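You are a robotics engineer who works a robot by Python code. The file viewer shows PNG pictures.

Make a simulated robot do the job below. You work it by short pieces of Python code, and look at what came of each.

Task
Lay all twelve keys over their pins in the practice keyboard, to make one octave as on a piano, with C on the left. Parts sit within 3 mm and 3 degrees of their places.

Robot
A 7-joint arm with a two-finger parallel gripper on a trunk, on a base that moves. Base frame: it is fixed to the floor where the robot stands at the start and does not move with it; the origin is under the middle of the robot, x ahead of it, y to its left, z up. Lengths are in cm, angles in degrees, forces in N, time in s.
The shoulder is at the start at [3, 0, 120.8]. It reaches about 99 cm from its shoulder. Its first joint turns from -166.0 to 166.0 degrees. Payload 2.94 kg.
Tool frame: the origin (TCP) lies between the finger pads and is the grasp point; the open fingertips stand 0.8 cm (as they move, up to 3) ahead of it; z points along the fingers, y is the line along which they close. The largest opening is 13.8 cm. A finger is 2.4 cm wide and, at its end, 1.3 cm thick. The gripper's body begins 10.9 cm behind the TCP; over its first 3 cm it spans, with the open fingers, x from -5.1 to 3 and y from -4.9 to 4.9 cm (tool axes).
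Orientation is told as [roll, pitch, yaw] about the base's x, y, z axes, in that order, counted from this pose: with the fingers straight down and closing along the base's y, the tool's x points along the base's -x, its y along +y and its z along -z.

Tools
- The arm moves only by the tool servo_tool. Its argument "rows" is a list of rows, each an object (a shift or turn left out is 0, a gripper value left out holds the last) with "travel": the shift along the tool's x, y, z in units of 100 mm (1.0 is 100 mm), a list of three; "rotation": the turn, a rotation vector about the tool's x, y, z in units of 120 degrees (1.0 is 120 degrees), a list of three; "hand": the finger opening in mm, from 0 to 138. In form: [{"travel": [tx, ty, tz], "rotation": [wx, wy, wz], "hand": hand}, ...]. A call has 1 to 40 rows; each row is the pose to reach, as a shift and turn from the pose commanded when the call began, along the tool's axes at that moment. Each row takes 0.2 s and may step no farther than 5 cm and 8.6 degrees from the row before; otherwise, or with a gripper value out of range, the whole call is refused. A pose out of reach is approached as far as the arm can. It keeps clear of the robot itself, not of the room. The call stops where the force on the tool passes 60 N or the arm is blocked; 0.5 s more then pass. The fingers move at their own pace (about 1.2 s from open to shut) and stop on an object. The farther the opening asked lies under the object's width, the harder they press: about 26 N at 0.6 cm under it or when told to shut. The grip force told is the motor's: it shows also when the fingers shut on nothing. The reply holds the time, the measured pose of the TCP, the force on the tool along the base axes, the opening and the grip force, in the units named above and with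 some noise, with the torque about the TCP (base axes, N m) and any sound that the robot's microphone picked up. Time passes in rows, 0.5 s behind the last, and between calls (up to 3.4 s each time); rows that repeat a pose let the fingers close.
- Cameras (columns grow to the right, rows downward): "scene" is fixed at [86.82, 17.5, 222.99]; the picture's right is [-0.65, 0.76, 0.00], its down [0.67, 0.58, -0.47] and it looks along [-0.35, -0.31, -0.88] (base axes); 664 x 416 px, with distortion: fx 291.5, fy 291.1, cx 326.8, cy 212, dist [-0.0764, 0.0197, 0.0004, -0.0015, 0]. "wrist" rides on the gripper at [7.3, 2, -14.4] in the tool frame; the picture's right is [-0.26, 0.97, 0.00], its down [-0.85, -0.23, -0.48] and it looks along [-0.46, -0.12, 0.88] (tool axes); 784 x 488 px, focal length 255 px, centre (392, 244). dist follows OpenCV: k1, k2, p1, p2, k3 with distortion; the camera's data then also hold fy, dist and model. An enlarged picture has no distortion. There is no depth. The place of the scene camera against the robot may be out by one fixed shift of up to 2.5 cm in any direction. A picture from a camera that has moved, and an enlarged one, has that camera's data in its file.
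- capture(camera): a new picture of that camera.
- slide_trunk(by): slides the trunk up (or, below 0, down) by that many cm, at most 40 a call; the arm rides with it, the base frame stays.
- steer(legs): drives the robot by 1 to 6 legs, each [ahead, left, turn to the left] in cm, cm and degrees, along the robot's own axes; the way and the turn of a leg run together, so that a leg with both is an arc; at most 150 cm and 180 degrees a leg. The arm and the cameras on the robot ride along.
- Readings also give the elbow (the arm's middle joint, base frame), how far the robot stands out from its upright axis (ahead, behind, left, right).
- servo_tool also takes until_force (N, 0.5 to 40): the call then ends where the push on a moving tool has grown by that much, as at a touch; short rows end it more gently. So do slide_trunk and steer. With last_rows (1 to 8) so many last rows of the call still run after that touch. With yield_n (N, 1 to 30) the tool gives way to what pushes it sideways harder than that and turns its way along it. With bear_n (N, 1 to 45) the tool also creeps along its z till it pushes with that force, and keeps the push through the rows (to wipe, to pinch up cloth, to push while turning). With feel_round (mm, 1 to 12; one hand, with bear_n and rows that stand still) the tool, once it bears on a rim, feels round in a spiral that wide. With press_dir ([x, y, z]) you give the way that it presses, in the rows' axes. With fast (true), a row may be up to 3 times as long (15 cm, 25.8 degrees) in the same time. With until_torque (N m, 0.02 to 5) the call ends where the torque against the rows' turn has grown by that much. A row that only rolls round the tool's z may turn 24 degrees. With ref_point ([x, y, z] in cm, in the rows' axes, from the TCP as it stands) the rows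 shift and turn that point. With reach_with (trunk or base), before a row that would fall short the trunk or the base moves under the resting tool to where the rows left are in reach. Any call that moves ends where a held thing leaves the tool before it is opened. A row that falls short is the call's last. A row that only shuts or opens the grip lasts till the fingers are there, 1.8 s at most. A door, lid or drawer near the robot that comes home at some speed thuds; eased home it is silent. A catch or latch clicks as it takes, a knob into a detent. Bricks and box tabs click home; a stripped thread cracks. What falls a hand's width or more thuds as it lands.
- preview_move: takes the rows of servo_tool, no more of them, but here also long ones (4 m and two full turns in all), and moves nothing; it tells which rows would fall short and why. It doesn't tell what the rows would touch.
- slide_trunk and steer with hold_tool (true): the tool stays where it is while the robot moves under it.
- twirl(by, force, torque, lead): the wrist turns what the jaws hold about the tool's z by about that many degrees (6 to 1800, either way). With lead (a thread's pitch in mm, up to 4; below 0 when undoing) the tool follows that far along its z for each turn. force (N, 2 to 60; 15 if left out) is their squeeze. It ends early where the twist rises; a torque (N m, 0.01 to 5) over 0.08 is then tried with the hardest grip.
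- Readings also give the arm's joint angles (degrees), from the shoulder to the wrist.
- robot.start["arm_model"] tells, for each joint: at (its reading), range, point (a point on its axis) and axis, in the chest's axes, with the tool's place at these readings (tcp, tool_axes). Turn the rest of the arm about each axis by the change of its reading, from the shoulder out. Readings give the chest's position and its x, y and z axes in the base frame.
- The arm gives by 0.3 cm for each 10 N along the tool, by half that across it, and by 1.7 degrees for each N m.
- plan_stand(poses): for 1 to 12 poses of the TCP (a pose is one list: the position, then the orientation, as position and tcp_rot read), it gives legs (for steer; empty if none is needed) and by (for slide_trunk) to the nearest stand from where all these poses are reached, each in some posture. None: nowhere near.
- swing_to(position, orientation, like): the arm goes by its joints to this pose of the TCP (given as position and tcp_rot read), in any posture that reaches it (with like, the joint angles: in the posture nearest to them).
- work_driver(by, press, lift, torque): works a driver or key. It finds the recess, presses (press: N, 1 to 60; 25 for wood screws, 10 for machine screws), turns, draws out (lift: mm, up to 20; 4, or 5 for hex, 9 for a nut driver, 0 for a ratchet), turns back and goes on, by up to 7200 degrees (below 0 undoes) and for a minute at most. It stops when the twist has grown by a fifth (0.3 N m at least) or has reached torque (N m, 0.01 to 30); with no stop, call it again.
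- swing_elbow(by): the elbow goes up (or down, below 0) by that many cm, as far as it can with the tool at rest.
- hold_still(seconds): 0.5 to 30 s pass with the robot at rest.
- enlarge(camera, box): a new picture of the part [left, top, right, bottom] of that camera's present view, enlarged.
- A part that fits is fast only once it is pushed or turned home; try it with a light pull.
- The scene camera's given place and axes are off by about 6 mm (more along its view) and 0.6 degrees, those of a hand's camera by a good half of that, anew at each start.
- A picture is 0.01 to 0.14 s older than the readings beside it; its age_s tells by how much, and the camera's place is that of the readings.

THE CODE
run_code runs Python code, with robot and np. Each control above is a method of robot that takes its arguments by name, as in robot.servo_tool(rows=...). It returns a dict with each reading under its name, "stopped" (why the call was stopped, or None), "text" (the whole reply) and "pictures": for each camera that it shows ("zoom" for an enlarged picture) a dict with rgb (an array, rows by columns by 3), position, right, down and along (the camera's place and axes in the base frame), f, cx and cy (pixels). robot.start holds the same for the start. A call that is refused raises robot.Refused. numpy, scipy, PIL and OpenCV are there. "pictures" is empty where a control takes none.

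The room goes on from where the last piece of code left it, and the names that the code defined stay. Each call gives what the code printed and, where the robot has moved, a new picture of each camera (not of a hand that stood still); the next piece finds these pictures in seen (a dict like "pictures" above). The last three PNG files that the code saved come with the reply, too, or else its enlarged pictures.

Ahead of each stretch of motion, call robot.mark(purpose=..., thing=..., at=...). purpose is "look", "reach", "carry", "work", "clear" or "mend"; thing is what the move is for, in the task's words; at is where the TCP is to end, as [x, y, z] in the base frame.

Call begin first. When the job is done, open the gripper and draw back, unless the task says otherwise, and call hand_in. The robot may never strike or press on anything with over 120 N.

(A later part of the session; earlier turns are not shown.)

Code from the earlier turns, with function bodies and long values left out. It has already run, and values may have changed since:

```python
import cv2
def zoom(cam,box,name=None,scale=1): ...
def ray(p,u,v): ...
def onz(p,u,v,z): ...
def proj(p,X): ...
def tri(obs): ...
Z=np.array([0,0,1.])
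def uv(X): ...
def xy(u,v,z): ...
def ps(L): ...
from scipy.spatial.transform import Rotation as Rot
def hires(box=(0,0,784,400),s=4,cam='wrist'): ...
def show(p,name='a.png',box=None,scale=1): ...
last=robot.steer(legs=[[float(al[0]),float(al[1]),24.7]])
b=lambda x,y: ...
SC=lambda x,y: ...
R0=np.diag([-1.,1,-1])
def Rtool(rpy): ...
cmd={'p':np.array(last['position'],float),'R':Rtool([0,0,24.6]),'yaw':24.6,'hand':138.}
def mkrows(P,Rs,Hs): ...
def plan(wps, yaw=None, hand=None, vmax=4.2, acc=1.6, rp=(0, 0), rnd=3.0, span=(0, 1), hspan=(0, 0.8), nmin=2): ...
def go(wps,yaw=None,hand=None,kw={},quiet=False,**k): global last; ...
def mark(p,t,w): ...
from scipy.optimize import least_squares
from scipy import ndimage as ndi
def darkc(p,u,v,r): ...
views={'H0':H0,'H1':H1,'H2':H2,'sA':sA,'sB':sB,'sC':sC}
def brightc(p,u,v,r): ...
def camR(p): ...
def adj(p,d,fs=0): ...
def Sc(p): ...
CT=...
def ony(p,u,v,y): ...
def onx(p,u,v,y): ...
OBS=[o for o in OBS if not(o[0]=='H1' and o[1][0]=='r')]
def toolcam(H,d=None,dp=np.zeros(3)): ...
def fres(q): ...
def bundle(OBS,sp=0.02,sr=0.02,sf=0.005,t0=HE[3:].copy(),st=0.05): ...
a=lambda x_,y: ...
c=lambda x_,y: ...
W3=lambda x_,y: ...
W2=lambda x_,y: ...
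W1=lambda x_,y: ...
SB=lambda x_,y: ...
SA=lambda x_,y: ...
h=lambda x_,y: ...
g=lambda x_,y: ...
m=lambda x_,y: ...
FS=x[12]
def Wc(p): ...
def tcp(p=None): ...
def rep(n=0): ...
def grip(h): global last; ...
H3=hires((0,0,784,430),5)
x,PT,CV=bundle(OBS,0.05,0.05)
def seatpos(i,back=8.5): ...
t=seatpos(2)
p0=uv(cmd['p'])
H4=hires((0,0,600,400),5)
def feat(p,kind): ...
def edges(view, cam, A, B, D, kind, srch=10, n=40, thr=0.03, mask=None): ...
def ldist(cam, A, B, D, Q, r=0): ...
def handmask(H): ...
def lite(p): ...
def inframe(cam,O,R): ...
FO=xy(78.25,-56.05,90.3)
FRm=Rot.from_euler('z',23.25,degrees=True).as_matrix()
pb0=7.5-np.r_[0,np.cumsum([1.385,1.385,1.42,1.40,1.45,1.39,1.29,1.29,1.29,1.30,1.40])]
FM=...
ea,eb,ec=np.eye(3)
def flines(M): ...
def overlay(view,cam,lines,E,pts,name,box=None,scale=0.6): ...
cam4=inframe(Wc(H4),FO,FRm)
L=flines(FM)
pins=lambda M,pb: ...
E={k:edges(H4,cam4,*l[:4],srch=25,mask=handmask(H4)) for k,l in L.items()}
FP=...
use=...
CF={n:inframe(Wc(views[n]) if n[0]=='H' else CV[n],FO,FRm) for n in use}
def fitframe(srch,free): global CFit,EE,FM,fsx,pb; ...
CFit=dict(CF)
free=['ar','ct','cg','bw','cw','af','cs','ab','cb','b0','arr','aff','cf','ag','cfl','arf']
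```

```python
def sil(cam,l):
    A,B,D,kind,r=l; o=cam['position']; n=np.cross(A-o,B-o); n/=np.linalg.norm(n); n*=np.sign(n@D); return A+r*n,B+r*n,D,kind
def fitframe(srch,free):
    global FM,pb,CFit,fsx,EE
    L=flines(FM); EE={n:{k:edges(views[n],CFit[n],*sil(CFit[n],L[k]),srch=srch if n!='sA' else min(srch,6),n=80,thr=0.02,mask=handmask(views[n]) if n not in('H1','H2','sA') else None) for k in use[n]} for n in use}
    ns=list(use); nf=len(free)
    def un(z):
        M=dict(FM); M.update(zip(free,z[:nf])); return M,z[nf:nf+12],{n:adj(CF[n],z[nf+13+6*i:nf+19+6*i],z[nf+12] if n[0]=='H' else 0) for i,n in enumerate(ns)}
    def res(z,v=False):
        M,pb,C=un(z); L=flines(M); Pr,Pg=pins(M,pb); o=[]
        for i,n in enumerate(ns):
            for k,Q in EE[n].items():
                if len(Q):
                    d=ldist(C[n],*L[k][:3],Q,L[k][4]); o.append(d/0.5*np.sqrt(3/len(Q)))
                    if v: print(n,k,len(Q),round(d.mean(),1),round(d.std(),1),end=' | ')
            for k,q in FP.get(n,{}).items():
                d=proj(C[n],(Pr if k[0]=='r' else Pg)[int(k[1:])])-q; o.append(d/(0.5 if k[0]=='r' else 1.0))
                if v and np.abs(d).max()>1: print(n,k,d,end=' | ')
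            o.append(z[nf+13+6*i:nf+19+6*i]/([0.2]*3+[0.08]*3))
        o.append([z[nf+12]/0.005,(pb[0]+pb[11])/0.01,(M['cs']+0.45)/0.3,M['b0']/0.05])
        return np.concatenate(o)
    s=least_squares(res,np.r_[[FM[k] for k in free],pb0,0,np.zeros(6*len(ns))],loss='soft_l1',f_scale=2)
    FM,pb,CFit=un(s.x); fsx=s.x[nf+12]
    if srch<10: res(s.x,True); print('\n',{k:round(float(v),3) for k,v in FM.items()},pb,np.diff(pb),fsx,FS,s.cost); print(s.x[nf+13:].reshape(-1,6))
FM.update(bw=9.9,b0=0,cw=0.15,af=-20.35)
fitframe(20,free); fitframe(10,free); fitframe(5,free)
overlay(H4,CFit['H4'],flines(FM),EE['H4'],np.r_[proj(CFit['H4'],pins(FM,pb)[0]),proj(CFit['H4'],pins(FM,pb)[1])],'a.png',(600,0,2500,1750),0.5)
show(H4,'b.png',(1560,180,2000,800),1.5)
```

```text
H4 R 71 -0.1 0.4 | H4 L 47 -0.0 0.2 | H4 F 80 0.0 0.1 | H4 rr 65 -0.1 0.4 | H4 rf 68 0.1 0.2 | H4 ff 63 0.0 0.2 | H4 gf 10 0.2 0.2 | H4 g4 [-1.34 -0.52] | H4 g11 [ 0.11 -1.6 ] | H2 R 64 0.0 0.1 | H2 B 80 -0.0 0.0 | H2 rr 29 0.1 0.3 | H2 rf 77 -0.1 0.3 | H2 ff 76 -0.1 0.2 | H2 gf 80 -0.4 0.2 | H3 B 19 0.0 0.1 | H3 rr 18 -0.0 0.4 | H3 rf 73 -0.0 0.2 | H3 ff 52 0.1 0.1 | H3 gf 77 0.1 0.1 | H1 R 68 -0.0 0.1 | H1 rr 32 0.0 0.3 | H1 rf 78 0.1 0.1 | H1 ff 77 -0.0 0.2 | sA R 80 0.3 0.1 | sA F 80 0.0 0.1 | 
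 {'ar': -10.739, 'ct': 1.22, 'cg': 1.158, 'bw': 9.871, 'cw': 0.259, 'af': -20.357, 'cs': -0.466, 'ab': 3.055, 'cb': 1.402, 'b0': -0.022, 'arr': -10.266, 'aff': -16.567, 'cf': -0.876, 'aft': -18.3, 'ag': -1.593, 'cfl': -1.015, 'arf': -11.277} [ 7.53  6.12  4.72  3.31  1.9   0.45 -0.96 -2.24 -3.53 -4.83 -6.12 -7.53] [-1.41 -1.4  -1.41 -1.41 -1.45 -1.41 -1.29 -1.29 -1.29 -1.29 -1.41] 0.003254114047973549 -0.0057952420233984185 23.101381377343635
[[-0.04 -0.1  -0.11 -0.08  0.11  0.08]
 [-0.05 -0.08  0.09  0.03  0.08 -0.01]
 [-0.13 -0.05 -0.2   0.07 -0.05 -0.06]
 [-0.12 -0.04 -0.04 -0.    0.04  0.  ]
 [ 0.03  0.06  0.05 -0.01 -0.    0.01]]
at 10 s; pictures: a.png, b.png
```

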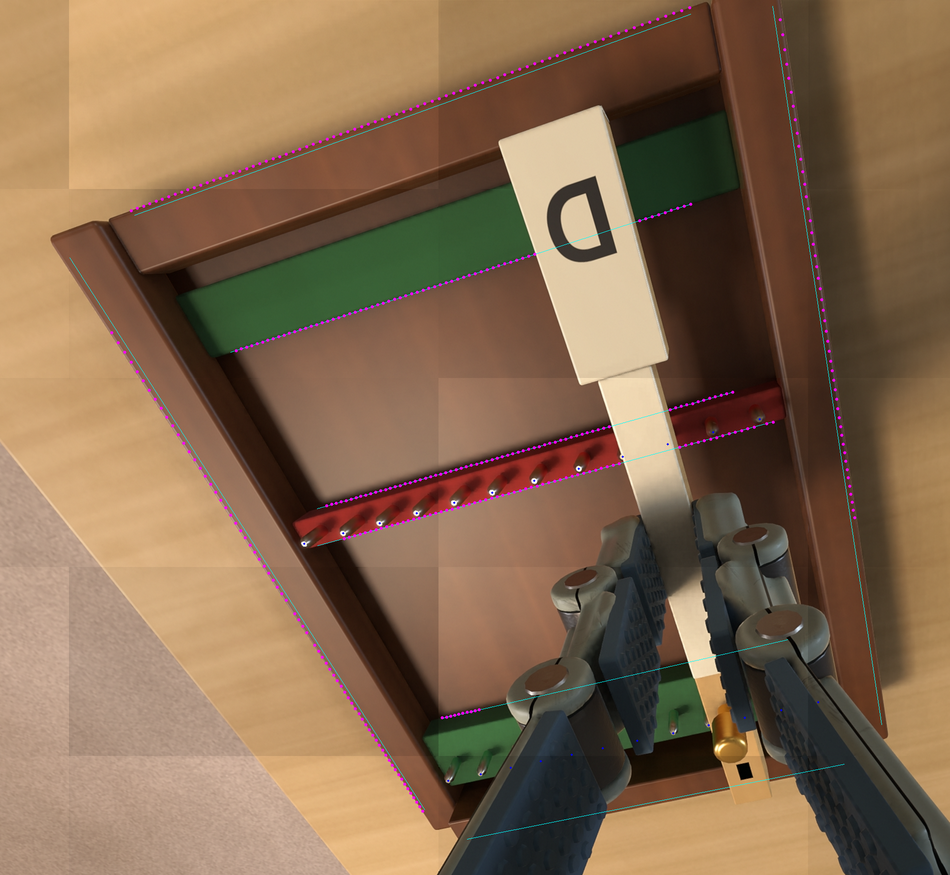

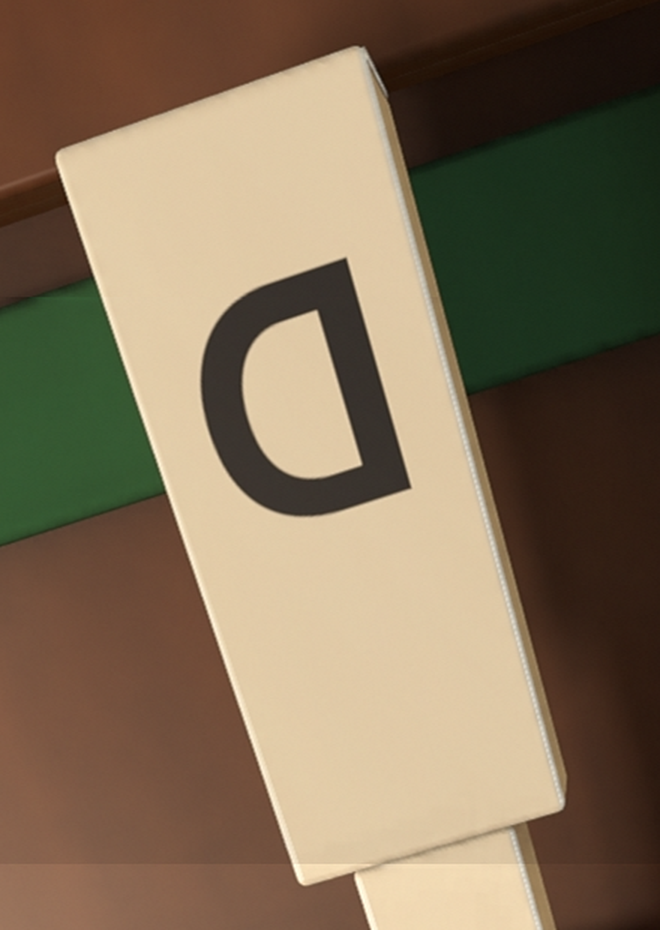

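```python
FS=-0.0022; HE=x[:6].copy(); HE[:3]=[-0.48,-0.02,0.36]; print(HE)
def toolcam(H):
    q=lite(H); q.update(CT); return adj(q,HE,FS)
PITCH=2.358
WK={'C':(0,0,1.35),'D':(2,1,1.35),'E':(4,2,1.35),'F':(5,3,1.35),'G':(7,4,1.11),'A':(9,5,1.11),'B':(11,6,1.35)}
KD=dict(L=18.6,wh=2.26,iv=0.0)
def klines(k,D=None):
    D=D or KD; v=np.array; i,j,wt=WK[k]; wt=D.get('wt',wt); hb=(3-j)*PITCH-pb[i]+D.get('hb',0); L=D['L']; wh=D['wh']; iv=D['iv']
    o={'tR':(v([-13.2,-wt/2,iv]),v([-4.6,-wt/2,iv]),eb,'blue',0),'hR':(v([-L+.3,hb-wh/2,iv]),v([-13.9,hb-wh/2,iv]),eb,'blue',0),
       'hF':(v([-L,hb-0.95,iv]),v([-L,hb+0.95,iv]),ea,'blue',0),
       'tL':(v([-13.0,wt/2,-1.75]),v([-9.6,wt/2,-1.75]),-eb,'lin',0),'hL':(v([-L+.5,hb+wh/2,-1.75]),v([-13.9,hb+wh/2,-1.75]),-eb,'luma',0)}
    return o
for n,cam in (('H3',CV['H3']),('H2',CV['H2'])):
    H=views[n]; sl=darkc(H,*proj(cam,PT['Ds']),35); S=onz(cam,sl[1],sl[2],91.025); ck=inframe(cam,S,Rot.from_euler('z',24.2,degrees=True).as_matrix())
    print(n,sl,uv(S),'cam in key',ck['position'])
    for k,l in klines('D').items():
        Q=edges(H,ck,*l[:4],srch=14,n=30)
        if len(Q): X=np.array([onz(ck,*q,l[0][2]) for q in Q]); print(' ',k,len(Q),X[0],X[-1])
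    T=toolcam(H)
sl=darkc(H4,2088,1542,30); print(sl)
for k,l in klines('D').items():
    cam=CV['H3']; s3=darkc(H3,*proj(cam,PT['Ds']),35); S=onz(cam,s3[1],s3[2],91.025); ck=inframe(cam,S,Rot.from_euler('z',24.2,degrees=True).as_matrix())
    Q=edges(H4,ck,*l[:4],srch=14,n=30)
    if len(Q): X=np.array([onz(ck,*q,l[0][2]) for q in Q]); print(' H4',k,len(Q),X[0],X[-1])
```

```text
[-0.48 -0.02  0.36 -0.02  0.06  0.33]
H3 (np.float64(1.3806952233397136), np.float64(2089.3300792443365), np.float64(1542.3966923602752), np.int64(798)) [ 74.45 -25.13  91.03] cam in key [-15.61   1.97  16.54]
  tR 23 [-13.2   -0.66   0.  ] [-4.6 -0.7  0. ]
  hR 30 [-18.3  -1.1   0. ] [-13.9   -1.12   0.  ]
  hF 30 [-18.69  -0.96   0.  ] [-18.69   0.94   0.  ]
  tL 30 [-13.     0.58  -1.75] [-9.6   0.57 -1.75]
  hL 30 [-18.1    1.19  -1.75] [-13.9    1.18  -1.75]
H2 (np.float64(0.14300154032264342), np.float64(2075.457403414071), np.float64(1355.363490031859), np.int64(603)) [ 74.45 -25.15  91.03] cam in key [-15.25   1.55  21.48]
  tR 30 [-13.2   -0.72   0.  ] [-4.6  -0.71  0.  ]
  hR 30 [-18.3   -1.19   0.  ] [-13.9   -1.18   0.  ]
  hF 30 [-18.65  -0.96   0.  ] [-18.65   0.94   0.  ]
  tL 30 [-13.     0.57  -1.75] [-9.6   0.58 -1.75]
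  hL 30 [-18.1    1.09  -1.75] [-13.9    1.1   -1.75]
(np.float64(0.8988980424759441), np.float64(2089.387259410239), np.float64(1542.3558180673278), np.int64(790))
 H4 tR 23 [-13.2   -0.66   0.  ] [-4.6 -0.7  0. ]
 H4 hR 30 [-18.3  -1.1   0. ] [-13.9   -1.12   0.  ]
 H4 hF 30 [-18.69  -0.96   0.  ] [-18.69   0.94   0.  ]
 H4 tL 28 [-12.88   0.71  -1.75] [-9.6   0.7  -1.75]
 H4 hL 30 [-18.1    1.19  -1.75] [-13.9    1.18  -1.75]
at 10 s; pictures: none, as the robot has not moved
```

```python
WK={'C':(0,0,1.42),'D':(2,1,1.42),'E':(4,2,1.42),'F':(5,3,1.42),'G':(7,4,1.18),'A':(9,5,1.18),'B':(11,6,1.42)}
KD=dict(L=18.65,wh=2.33,iv=0.0)
def keyR(z): return R0@Rot.from_euler('xyz',[0,z[4],z[3]],degrees=True).as_matrix()
def fitkey(H,k,back=8.5,depth=2.35,v=True):
    T=toolcam(H); z=np.array([-back,0,depth,0,0,WK[k][2],0.])
    sl=darkc(H,*proj(T,z[:3]),40); q=np.array(sl[1:3])
    for srch in (16,5):
        ck=inframe(T,z[:3],keyR(z)); L=klines(k,dict(KD,wt=z[5],hb=z[6]))
        E={n:edges(H,ck,*L[n][:4],srch=srch,n=40,thr=0.02) for n in ('tR','hR','hF')}
        def res(z):
            ck=inframe(T,z[:3],keyR(z)); L=klines(k,dict(KD,wt=z[5],hb=z[6]))
            o=[ldist(ck,*L[n][:3],Q)/0.5*np.sqrt(3/len(Q)) for n,Q in E.items() if len(Q)]
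            return np.concatenate(o+[(proj(ck,np.zeros(3))-q)/0.3,[z[4]/0.1,(z[5]-WK[k][2])/0.02,z[6]/0.02,(z[2]-depth)/0.3]])
        s=least_squares(res,z,loss='soft_l1',f_scale=2); z=s.x
    if v: print('key in hand',np.round(z,3).tolist(),{n:len(Q) for n,Q in E.items()},'cost',round(s.cost,1))
    return z
def locate(H,lines=('R','L','F','B','rr','rf','ff'),freepins=(),v=True,name=None):
    c0=inframe(Wc(H),FO,FRm); z=np.zeros(6); L=flines(FM); Pr,Pg=pins(FM,pb); hm=handmask(H)
    for srch in (18,7,4):
        c=adj(c0,z); E={k:edges(H,c,*sil(c,L[k]),srch=srch,n=80,thr=0.02,mask=hm) for k in lines}; Q={}
        if srch==4:
            for i in freepins:
                q=proj(c,Pr[i]); q2=np.array(brightc(H,*q,7))
                if np.linalg.norm(q2-q)<2.5: Q[i]=q2
        def res(z):
            c=adj(c0,z)
            return np.concatenate([ldist(c,*L[k][:3],q,L[k][4])/0.5*np.sqrt(3/max(30,len(q))) for k,q in E.items() if len(q)]+[(proj(c,Pr[i])-q)/0.7 for i,q in Q.items()]+[z/([0.25]*3+[0.15]*3)])
        s=least_squares(res,z,loss='soft_l1',f_scale=2); z=s.x
    c=adj(c0,z)
    if v: print('frame fit',z,{k:(len(q),round(float(ldist(c,*L[k][:3],q,L[k][4]).mean()),1)) for k,q in E.items() if len(q)},'pins',len(Q),np.mean([proj(c,Pr[i])-q for i,q in Q.items()],0) if Q else '')
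    if name: overlay(H,c,L,E,np.r_[proj(c,Pr),proj(c,Pg)],name,None,0.4)
    return c
def toolinframe(H,c):
    T=toolcam(H); R=camR(c)@camR(T).T; return c['position']-R@T['position'],R
def keyerr(H,c,z,i,hgt=1.75,v=True):
    P,R=toolinframe(H,c); Rk=R@keyR(z); S=P+R@z[:3]
    g_=S+Rk@[0,0,-hgt]-[0,pb[i],0]; r_=S+Rk@[FM['ar'],0,-hgt]-[FM['ar'],pb[i],0]; e=Rot.from_matrix(Rk).as_euler('xyz',degrees=True)
    if v: print('rear hole',np.round(g_,3).tolist(),'front hole',np.round(r_,3).tolist(),'rpy',e,'tcp in frame',P)
    return g_,r_,e
zk=fitkey(H3,'D'); zk=fitkey(H4,'D')
c4=locate(H4,freepins=range(4,12)); keyerr(H4,c4,zk,2); keyerr(H4,CFit['H4'],zk,2)
```

```text
key in hand [-8.529, -0.022, 2.397, 0.03, 0.001, 1.419, 0.002] {'tR': 30, 'hR': 40, 'hF': 40} cost 0.3
key in hand [-8.528, -0.021, 2.397, 0.038, 0.001, 1.42, 0.003] {'tR': 30, 'hR': 40, 'hF': 40} cost 0.2
frame fit [ 0.01 -0.04 -0.04 -0.08  0.09  0.07] {'R': (71, -0.0), 'L': (47, -0.0), 'F': (80, 0.0), 'rr': (65, 0.0), 'rf': (68, 0.1), 'ff': (63, -0.0)} pins 8 [-0.01 -0.01]
rear hole [0.187, -0.283, 2.006] front hole [0.187, -0.313, 2.02] rpy [-0.2   0.07  0.16] tcp in frame [-8.34  4.46  6.16]
rear hole [0.194, -0.289, 1.997] front hole [0.194, -0.316, 2.017] rpy [-0.18  0.1   0.14] tcp in frame [-8.33  4.45  6.16]
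at 10 s; pictures: none, as the robot has not moved
```

```python
def look(k,i,fp=(),lines=('R','L','F','B','rr','rf','ff'),name=None,back=8.5):
    global H,cF,zk,ERR
    H=hires((60,0,680,370),5); zk=fitkey(H,k,back); cF=locate(H,lines,fp,name=name); ERR=keyerr(H,cF,zk,i); return ERR
def correct(hb,gain=1.0,gy=1.0,kw={},acc=0.5,via=None,**k):
    # shift so that the holes stand over the pins and the key's underside is hb above the rails
    g_,r_,e=ERR; dy=-e[2]*gy; m=(g_+r_)/2
    am=FM['ar']/2-zk[0]
    d=np.array([-m[0]*gain,-m[1]*gain-np.radians(dy)*am,hb-m[2]]); p=uv(cmd['p']+FRm@d)
    w=[p] if via is None else [p+[0,0,via-hb],p]
    return go(w,yaw=cmd['yaw']+dy,acc=acc,kw=kw,rp=cmd['rp'],**k)
correct(1.45)
look('D',2,range(4,12))
```

```text
Traceback (most recent call last):
  File "code24", line 11, in <module>
    correct(1.45)
    ~~~~~~~^^^^^^
  File "code24", line 6, in correct
    g_,r_,e=ERR; dy=-e[2]*gy; m=(g_+r_)/2
            ^^^
NameError: name 'ERR' is not defined
at 10 s; pictures: none, as the robot has not moved
```

```python
ERR=keyerr(H4,c4,zk,2)
correct(1.45)
look('D',2,range(4,12))
```

```text
rear hole [0.187, -0.283, 2.006] front hole [0.187, -0.313, 2.02] rpy [-0.2   0.07  0.16] tcp in frame [-8.34  4.46  6.16]
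3 t 10.5 cmd [ 69.82 -50.87  95.74] [ 0.    0.   23.09] cam [ 70.03 -51.04  95.87] [-0.13 -0.11 22.87] read [ 69.85 -50.96  95.95] F [-0.3, 0.6, 0.5] T [0.01, 0.01, -0.01] w 1.34 22.2
key in hand [-8.528, -0.021, 2.397, 0.043, 0.0, 1.419, 0.003] {'tR': 30, 'hR': 40, 'hF': 40} cost 0.2
frame fit [ 0.13 -0.09 -0.02 -0.03 -0.12 -0.1 ] {'R': (71, -0.1), 'L': (44, 0.0), 'F': (80, -0.1), 'rr': (63, 0.1), 'rf': (67, 0.0), 'ff': (64, -0.1)} pins 8 [ 0.08 -0.06]
rear hole [-0.012, -0.022, 1.426] front hole [-0.012, 0.046, 1.434] rpy [-0.18  0.04 -0.36] tcp in frame [-8.54  4.79  5.58]
at 11 s; pictures: scene, wrist, 190_zoom.png, 191_zoom.png, 192_zoom.png
```

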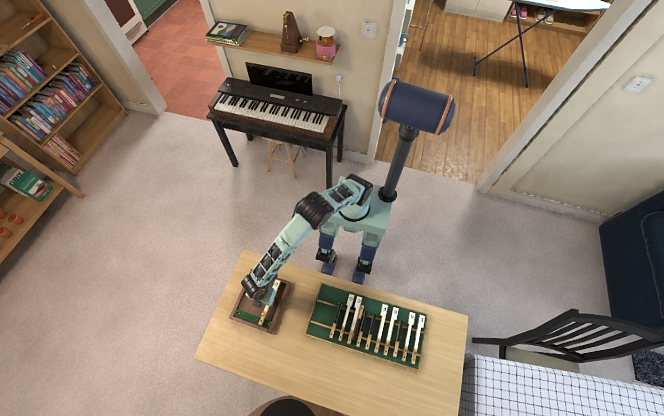

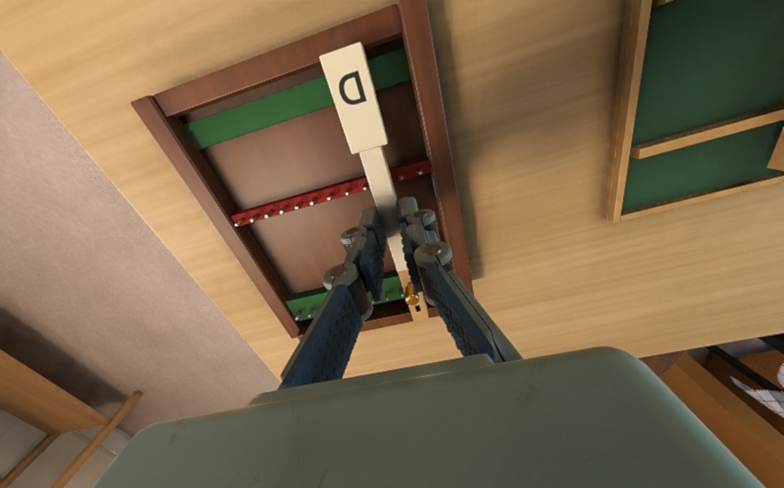

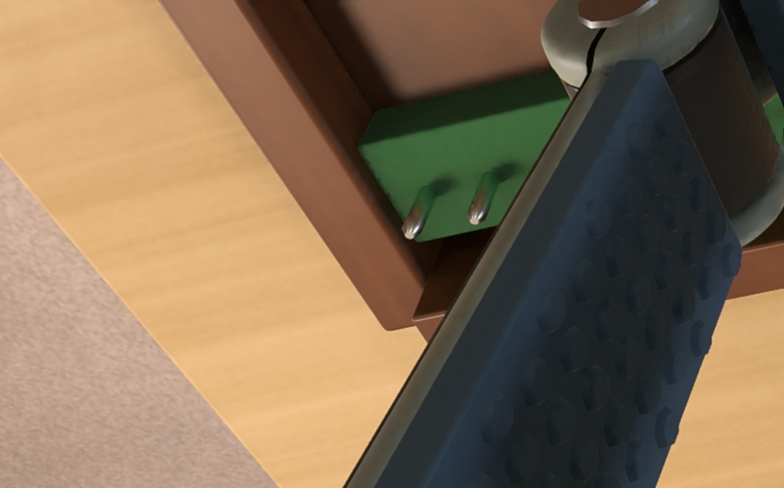

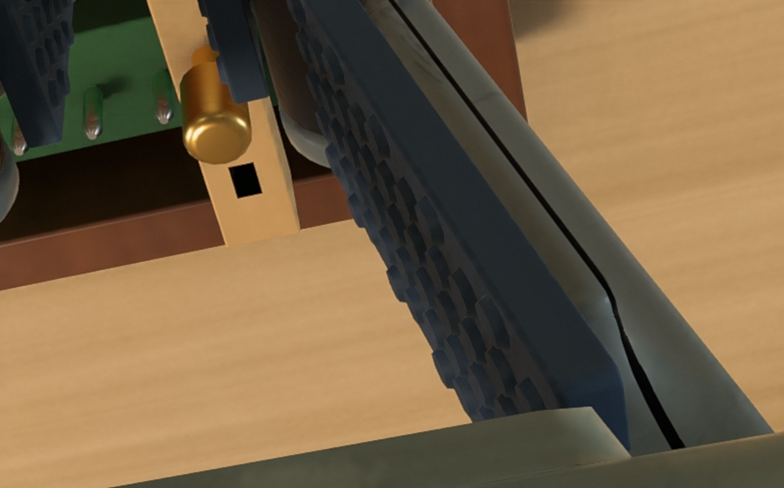

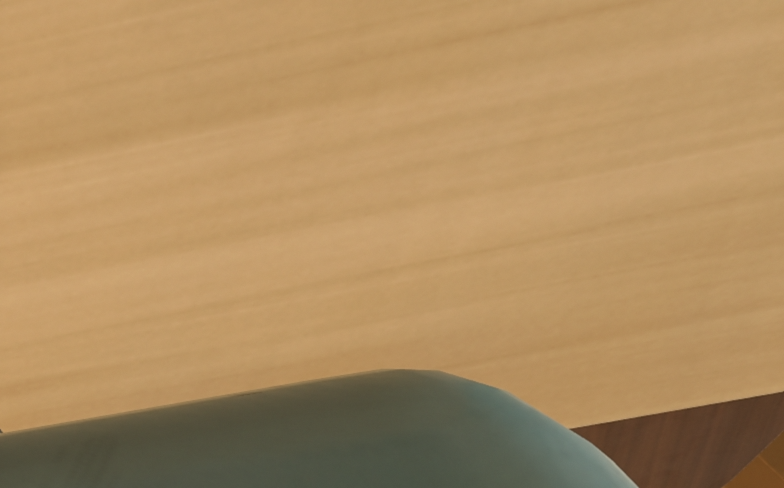

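```python
correct(0.08,gy=0,kw=dict(until_force=5),acc=0.2,vmax=0.3)
look('D',2,range(4,12)); show(H,'a.png',(300,0,2300,1800),0.4)
```

```text
7 t 12.3 cmd [ 69.83 -50.88  94.39] [ 0.    0.   23.09] cam [ 69.91 -50.97  94.39] [-0.22  0.17 22.93] read [ 69.87 -50.98  94.51] F [0.5, -2.1, -0.8] T [-0.05, 0.0, 0.0] w 1.34 21.7
key in hand [-8.526, -0.02, 2.396, 0.052, 0.001, 1.419, 0.003] {'tR': 30, 'hR': 40, 'hF': 40} cost 0.2
frame fit [-0.08 -0.02 -0.01 -0.07  0.01 -0.03] {'R': (73, -0.0), 'L': (42, -0.1), 'F': (75, 0.3), 'rr': (63, 0.0), 'rf': (68, 0.1), 'ff': (64, 0.3)} pins 8 [-0.04  0.05]
rear hole [0.051, -0.018, -0.034] front hole [0.051, 0.032, -0.016] rpy [-0.26  0.09 -0.26] tcp in frame [-8.47  4.79  4.13]
at 12 s; pictures: scene, wrist, a.png
```

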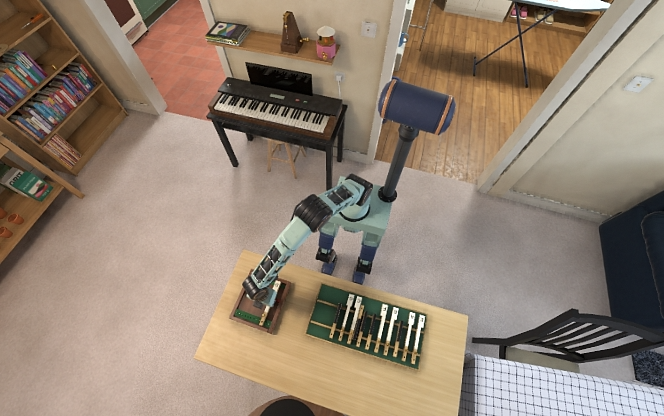

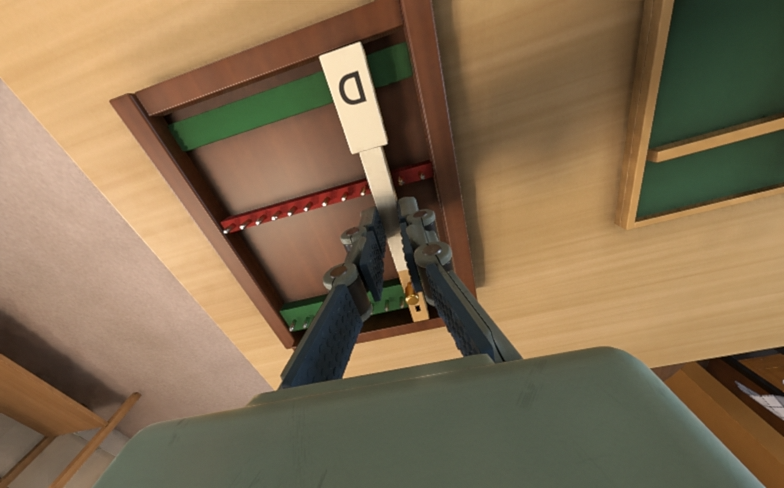

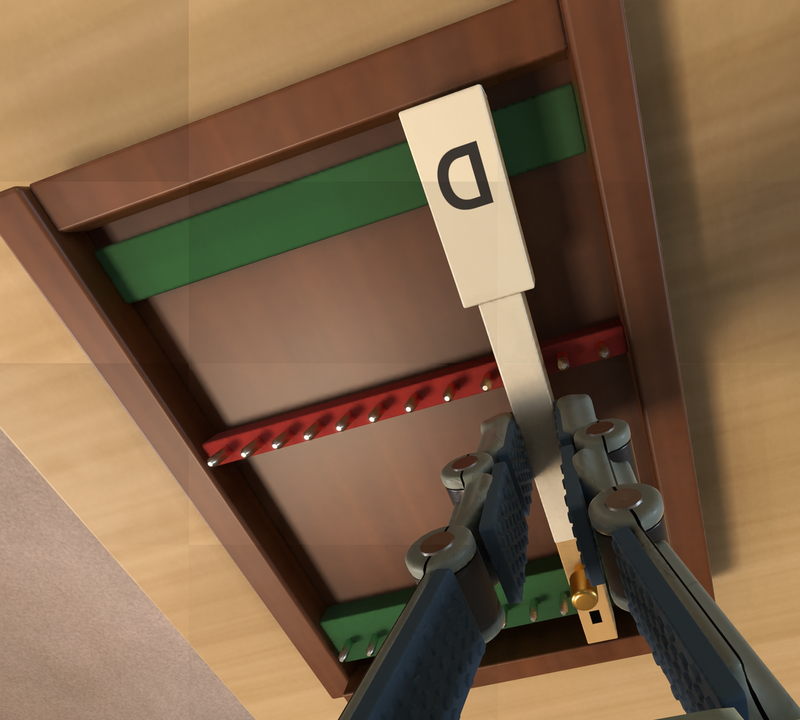

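```python
p0=uv(cmd['p']); mark('clear','key D',(p0[0],p0[1],98.5))
grip(24)
look('D',2,range(4,12)); H5=H
TR={k:uv(PT[k+'s']) for k in ('E','F','G','C','B','k1','k2','k3','k4','k5')}
o=[o for o in OBS if o[:2]==('sC','As')][0]; TR['A']=uv(onz(CV['sC'],o[2],o[3],91.0)); print(TR)
def fetch(k,name=None,back=8.5,z=93.42,yaw=24.3,hand=24,zt=99):
    p0=uv(cmd['p']); t=np.array([TR[k][0]-back,TR[k][1]+0.007*back,z]); mark('reach',name or 'key '+k,t)
    go([(p0[0],p0[1],zt),(t[0],t[1],zt),t],yaw=yaw,hand=hand,rnd=2.0,hspan=(0.15,1))
fetch('E')
H=hires((280,20,520,340),5); zk=fitkey(H,'E'); show(H,'a.png',None,0.4)
```

```text
1 t 12.8 cmd [ 69.83 -50.88  94.39] [ 0.    0.   23.09] cam [ 69.82 -50.78  94.43] [-0.14 -0.02 22.99] read [ 69.94 -50.73  94.47] F [-0.1, 0.1, -0.5] T [0.01, -0.01, -0.01] w 2.41 0.1
key in hand [-8.534, -0.163, 2.528, 0.336, -0.002, 1.419, 0.005] {'tR': 29, 'hR': 40, 'hF': 40} cost 0.4
frame fit [ 0.02 -0.13 -0.06 -0.03  0.08  0.06] {'R': (69, 0.0), 'L': (41, -0.1), 'F': (76, 0.3), 'rr': (62, -0.0), 'rf': (68, 0.1), 'ff': (65, 0.3)} pins 8 [-0.04  0.09]
rear hole [0.042, 0.016, -0.168] front hole [0.042, 0.005, -0.162] rpy [-0.27  0.04  0.06] tcp in frame [-8.49  4.96  4.11]
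{'E': array([74.75, 13.95, 90.99]), 'F': array([74.65, -1.73, 91.  ]), 'G': array([ 74.55, -17.4 ,  91.01]), 'C': array([ 74.57, -13.48,  91.01]), 'B': array([74.67,  2.18, 91.  ]), 'k1': array([ 74.52, -21.32,  91.02]), 'k2': array([ 60.6 , -11.63,  91.03]), 'k3': array([74.59, -9.57, 91.02]), 'k4': array([74.63, -5.65, 91.01]), 'k5': array([74.15,  6.16, 90.99]), 'A': array([74.73, 10.03, 91.  ])}
21 t 17.5 cmd [66.25 14.01 93.42] [ 0.   0.  24.3] cam [66.32 13.9  93.22] [-0.15  0.   23.98] read [66.27 13.93 93.28] F [-0.2, -0.5, -0.7] T [0.02, 0.01, 0.01] w 2.41 0.1
key in hand [-8.469, -0.044, 2.342, 0.361, 0.0, 1.42, -0.001] {'tR': 40, 'hR': 40, 'hF': 0} cost 0.1
at 17 s; pictures: scene, wrist, a.png
```

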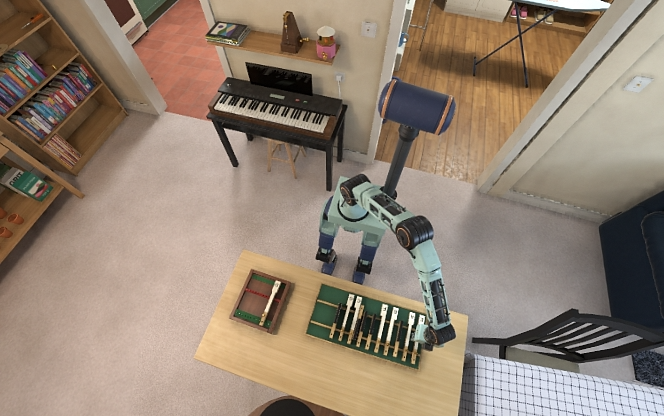

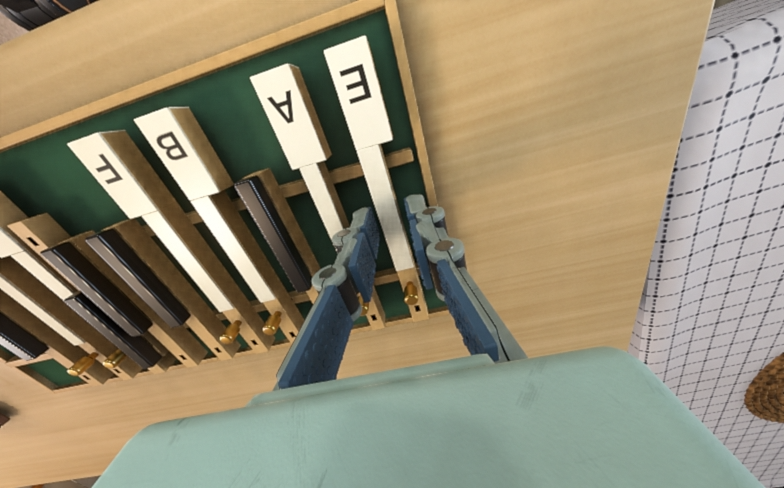

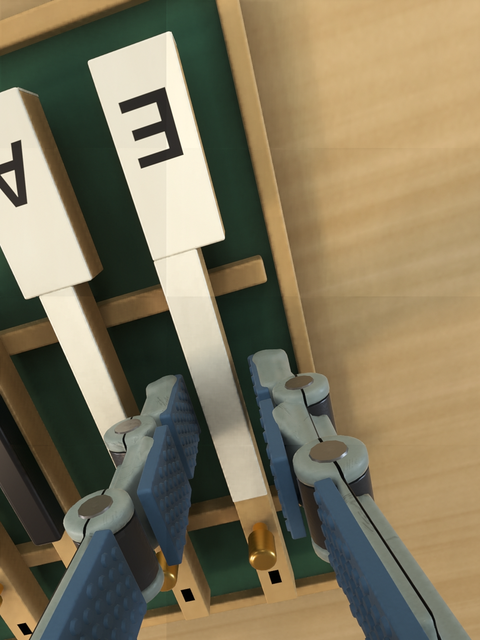

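```python
def fitkey(H,k,back=8.5,depth=2.35,v=True):
    T=toolcam(H); z=np.array([-back,0,depth,0,0,WK[k][2],0.])
    sl=darkc(H,*proj(T,z[:3]),45); q=np.array(sl[1:3]); z[:3]=onz(T,*q,depth)
    for srch in (16,8,4):
        ck=inframe(T,z[:3],keyR(z)); L=klines(k,dict(KD,wt=z[5],hb=z[6]))
        E={n:edges(H,ck,*L[n][:4],srch=srch*(3 if n=='hF' else 1),n=40,thr=0.02) for n in ('tR','hR','hF')}
        def res(z):
            ck=inframe(T,z[:3],keyR(z)); L=klines(k,dict(KD,wt=z[5],hb=z[6]))
            o=[ldist(ck,*L[n][:3],Q)/0.5*np.sqrt(3/len(Q)) for n,Q in E.items() if len(Q)]
            return np.concatenate(o+[(proj(ck,np.zeros(3))-q)/0.3,[z[4]/0.1,(z[5]-WK[k][2])/0.02,z[6]/0.02,(z[2]-depth)/0.3]])
        s=least_squares(res,z,loss='soft_l1',f_scale=2); z=s.x
    if v: print('key in hand',np.round(z,3).tolist(),{n:len(Q) for n,Q in E.items()},'cost',round(s.cost,1))
    return z
keyerr.__defaults__=(1.585,True)
zk=fitkey(H,'E')
```

```text
key in hand [-8.385, -0.033, 2.253, 0.349, 0.001, 1.417, -0.001] {'tR': 40, 'hR': 40, 'hF': 40} cost 0.2
at 17 s; pictures: none, as the robot has not moved
```

```python
def take(w,depth=2.4):
    global last
    d=np.array([0,zk[1]+0.02,zk[2]-depth]); p=cmd['p']+cmd['R']@d
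    if np.abs(d).max()<0.06: return grip(w)
    rows=mkrows([p,p],[cmd['R']]*2,[None,w]); last=robot.servo_tool(rows=rows); cmd.update(p=p,hand=w)
    if last['stopped']: print('STOPPED',last['stopped'])
    rep(2)
BIAS=np.array([0.,0,0])
def bring(k,i,name=None,hb=2.2,zt=99,side=0,yaw=23.2,**kk):
    p0=uv(cmd['p']); t=uv(FO+FRm@(np.array([zk[0],pb[i]-zk[1]+side,hb+1.585+zk[2]])+BIAS))
    mark('carry',name or 'key '+k,(t[0],t[1],t[2]-hb+0.5))
    go([(p0[0],p0[1],zt),(t[0],t[1],zt),t],yaw=yaw,rnd=2.0,**kk)
# offset between commanded and seen hand place, from D
BIAS=FRm.T@(xy(69.99,-51.18,96.3)-FO)-np.array([-8.34,4.46,6.16]); print(BIAS)
take(8)
H=hires((280,20,520,340),5); zk=fitkey(H,'E')
bring('E',4,side=-0.05)
look('E',4,range(6,12)); show(H,'a.png',(300,0,2500,1800),0.4)
```

```text
[-0.04  0.2  -0.16]
2 t 18.6 cmd [66.25 13.99 93.57] [ 0.   0.  24.3] cam [66.34 13.8  93.53] [-0.08  0.04 24.38] read [66.32 13.83 93.59] F [-1.2, -0.8, -0.5] T [0.04, 0.02, 0.0] w 1.33 22.4
key in hand [-8.396, -0.018, 2.472, 0.039, 0.003, 1.416, -0.002] {'tR': 32, 'hR': 40, 'hF': 40} cost 0.6
21 t 23.3 cmd [ 69.87 -53.77  96.4 ] [ 0.   0.  23.2] cam [ 70.04 -53.88  96.38] [-0.24  0.11 22.99] read [ 70.   -53.91  96.43] F [0.0, 0.1, -0.8] T [0.04, 0.02, 0.0] w 1.33 22.5
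key in hand [-8.394, -0.018, 2.475, 0.049, 0.002, 1.417, -0.001] {'tR': 30, 'hR': 40, 'hF': 40} cost 0.4
frame fit [ 0.13  0.01  0.1  -0.17  0.13  0.06] {'R': (51, 0.5), 'L': (57, 0.4), 'F': (65, -0.3), 'rr': (59, 0.1), 'rf': (61, -0.2), 'ff': (50, 0.2)} pins 6 [-0.06  0.58]
rear hole [0.177, -0.219, 1.984] front hole [0.177, -0.164, 2.025] rpy [-0.15  0.22 -0.29] tcp in frame [-8.2   1.76  6.08]
at 23 s; pictures: scene, wrist, a.png
```

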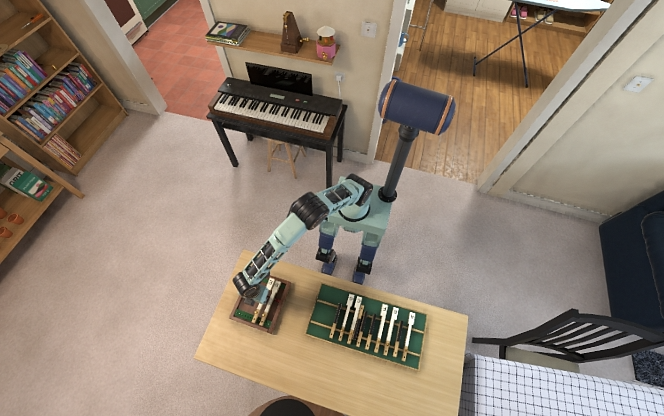

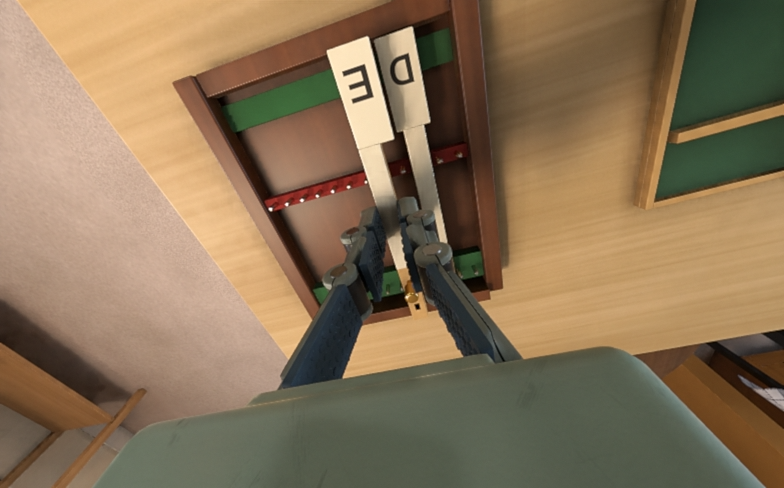

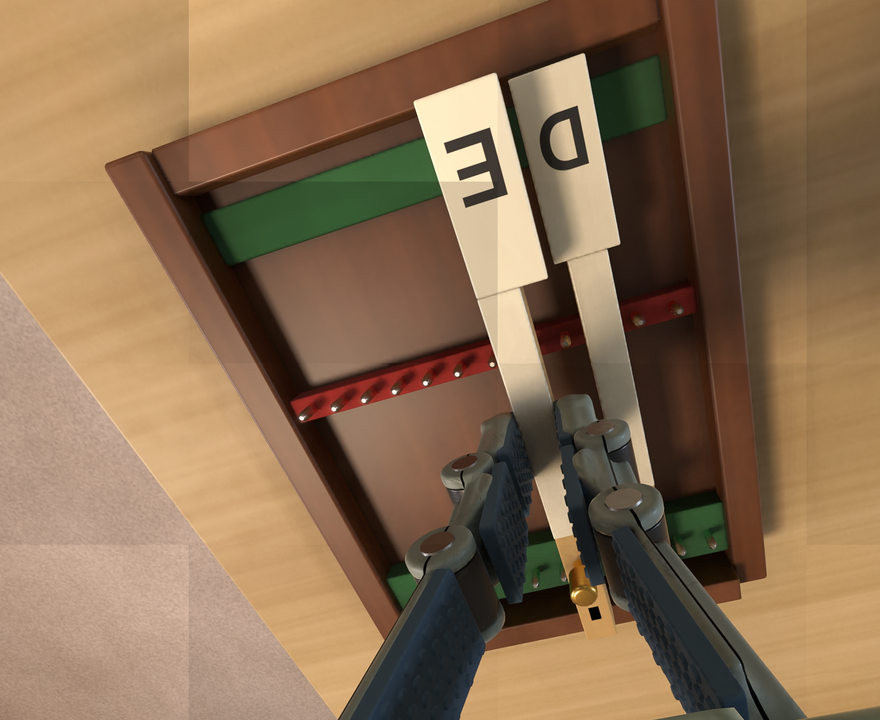

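```python
def aligned(tol=0.075):
    g_,r_,e=ERR; return max(abs(g_[1]),abs(r_[1]))<tol and abs(g_[0])<0.1
correct(1.45,gain=0.9,gy=0.3)
look('E',4,range(6,12))
if aligned():
    correct(2.95-zk[2]+0.2,gy=0,kw=dict(until_force=5),acc=0.2,vmax=0.3)
    look('E',4,range(6,12))
show(H,'a.png',(300,0,2500,1800),0.4)
```

```text
3 t 24.0 cmd [ 69.71 -53.59  95.84] [ 0.    0.   23.29] cam [ 69.92 -53.6   95.93] [-0.2   0.09 22.95] read [ 69.83 -53.59  96.01] F [0.0, 0.9, -1.2] T [-0.01, 0.05, 0.01] w 1.33 22.8
key in hand [-8.394, -0.017, 2.475, 0.053, 0.002, 1.417, -0.001] {'tR': 31, 'hR': 40, 'hF': 40} cost 0.5
frame fit [ 0.2  -0.03  0.05 -0.17  0.05 -0.01] {'R': (45, 0.5), 'L': (60, 0.5), 'F': (69, -0.5), 'rr': (56, 0.2), 'rf': (61, -0.3), 'ff': (50, 0.1)} pins 6 [0.09 0.48]
rear hole [-0.079, 0.087, 1.536] front hole [-0.078, 0.145, 1.589] rpy [-0.15  0.28 -0.31] tcp in frame [-8.45  2.07  5.64]
at 24 s; pictures: scene, wrist, a.png
```

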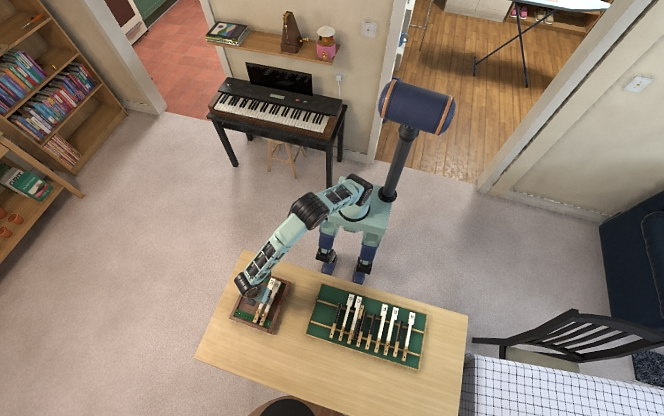

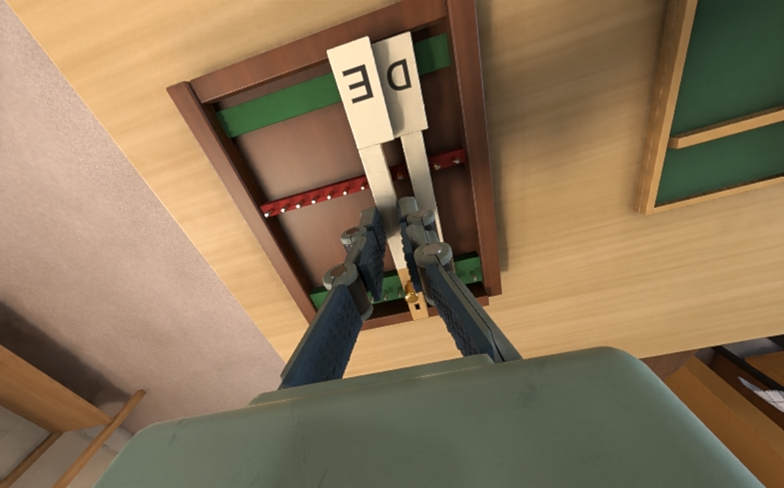

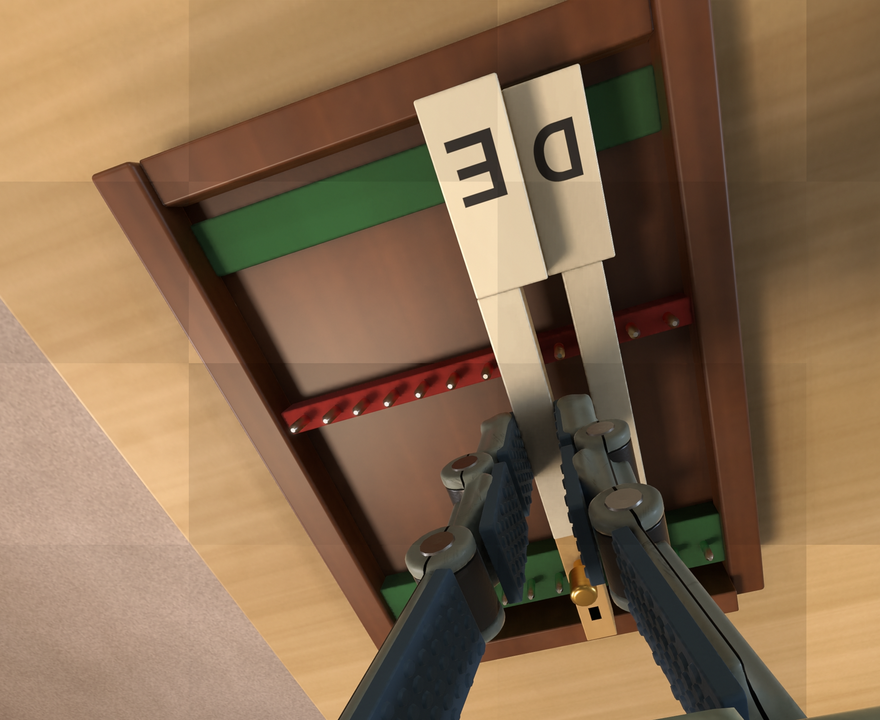

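```python
correct(1.35,gain=0.75,gy=0.3,acc=0.1,via=1.55,rnd=0.1)
look('E',4,range(6,12))
if aligned():
    correct(2.95-zk[2]+0.2,gy=0,gain=0.5,kw=dict(until_force=5),acc=0.2,vmax=0.3)
    look('E',4,range(6,12))
show(H,'a.png',(900,0,2300,1800),0.35)
```

```text
4 t 25.1 cmd [ 69.77 -53.69  95.63] [ 0.    0.   23.38] cam [ 69.83 -53.77  95.66] [-0.23  0.07 23.  ] read [ 69.89 -53.75  95.64] F [0.3, 0.0, -0.4] T [0.02, -0.01, -0.01] w 1.33 22.1
key in hand [-8.394, -0.017, 2.475, 0.056, 0.002, 1.417, -0.001] {'tR': 31, 'hR': 40, 'hF': 40} cost 0.5
frame fit [ 0.24 -0.17 -0.01 -0.    0.12  0.06] {'R': (42, -0.1), 'L': (61, 0.1), 'F': (66, 0.1), 'rr': (58, 0.1), 'rf': (62, -0.1), 'ff': (50, 0.1)} pins 6 [ 0.02 -0.13]
rear hole [-0.053, 0.015, 1.22] front hole [-0.053, 0.064, 1.284] rpy [-0.32  0.34 -0.27] tcp in frame [-8.42  2.    5.33]
4 t 26.1 cmd [ 69.8  -53.71  95.05] [ 0.    0.   23.38] cam [ 69.9  -53.66  95.16] [-0.36  0.08 22.95] read [ 69.81 -53.69  95.28] F [0.6, -0.4, 1.1] T [-0.06, 0.01, 0.02] w 1.33 22.1
key in hand [-8.394, -0.017, 2.475, 0.057, 0.002, 1.417, -0.001] {'tR': 31, 'hR': 40, 'hF': 40} cost 0.5
frame fit [ 0.2  -0.17 -0.09 -0.12  0.06  0.  ] {'R': (45, -0.2), 'L': (59, 0.0), 'F': (65, 0.2), 'rr': (57, 0.1), 'rf': (61, -0.0), 'ff': (50, 0.2)} pins 6 [ 0.04 -0.21]
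rear hole [-0.083, 0.015, 0.759] front hole [-0.082, 0.061, 0.819] rpy [-0.49  0.32 -0.24] tcp in frame [-8.45  2.01  4.86]
at 26 s; pictures: scene, wrist, a.png
```

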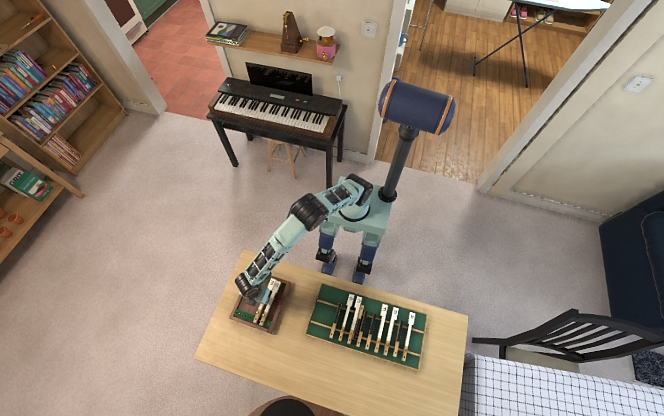

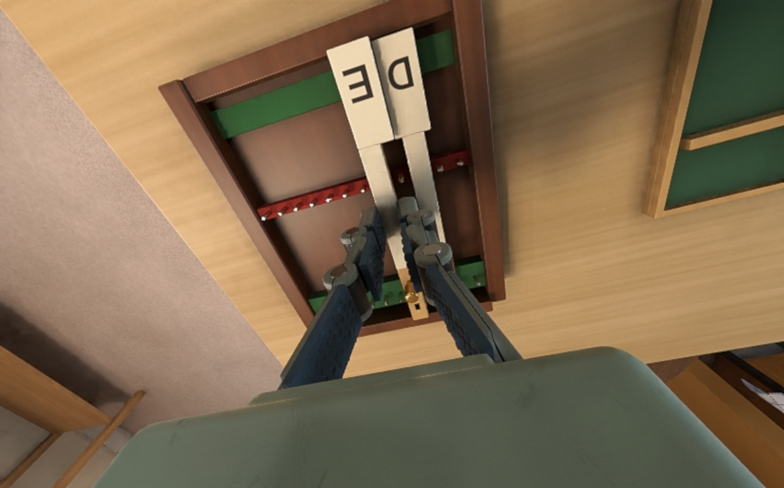

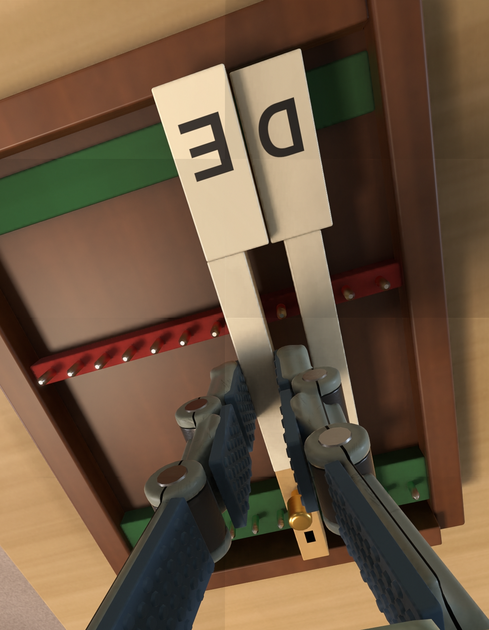

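```python
def release(name,w,down=0.0):
    global last
    p0=uv(cmd['p']); mark('clear',name,(p0[0],p0[1],p0[2]-down))
    if down<0.05: return grip(w)
    p=cmd['p']-Z*down; last=robot.servo_tool(rows=mkrows([p,p],[cmd['R']]*2,[None,w]),until_force=6); cmd.update(p=p,hand=w)
    if last['stopped']: print('STOPPED',last['stopped'])
    rep(2)
release('key E',21,0.17)
H=hires((60,0,680,370),5); zk=fitkey(H,'E',8.4,3.05); cF=locate(H,freepins=range(6,12)); ERR=keyerr(H,cF,zk,4)
show(H,'a.png',(900,0,2300,1800),0.35)
```

```text
2 t 27.1 cmd [ 69.8  -53.71  94.88] [ 0.    0.   23.38] cam [ 69.91 -53.74  94.99] [ 0.31 -0.06 23.19] read [ 69.7  -53.87  95.01] F [-0.3, -1.2, 2.5] T [0.01, 0.04, 0.04] w 2.02 0.1
key in hand [-8.375, -0.014, 3.147, 0.502, 0.0, 1.417, 0.0] {'tR': 30, 'hR': 40, 'hF': 40} cost 0.2
frame fit [ 0.11 -0.28 -0.06 -0.07  0.06 -0.01] {'R': (41, -0.2), 'L': (62, 0.0), 'F': (63, 0.3), 'rr': (57, 0.1), 'rf': (61, -0.1), 'ff': (51, 0.2)} pins 6 [-0.01 -0.24]
rear hole [-0.053, 0.027, -0.045] front hole [-0.053, -0.041, -0.022] rpy [0.08 0.12 0.36] tcp in frame [-8.42  1.96  4.71]
at 27 s; pictures: scene, wrist, a.png
```

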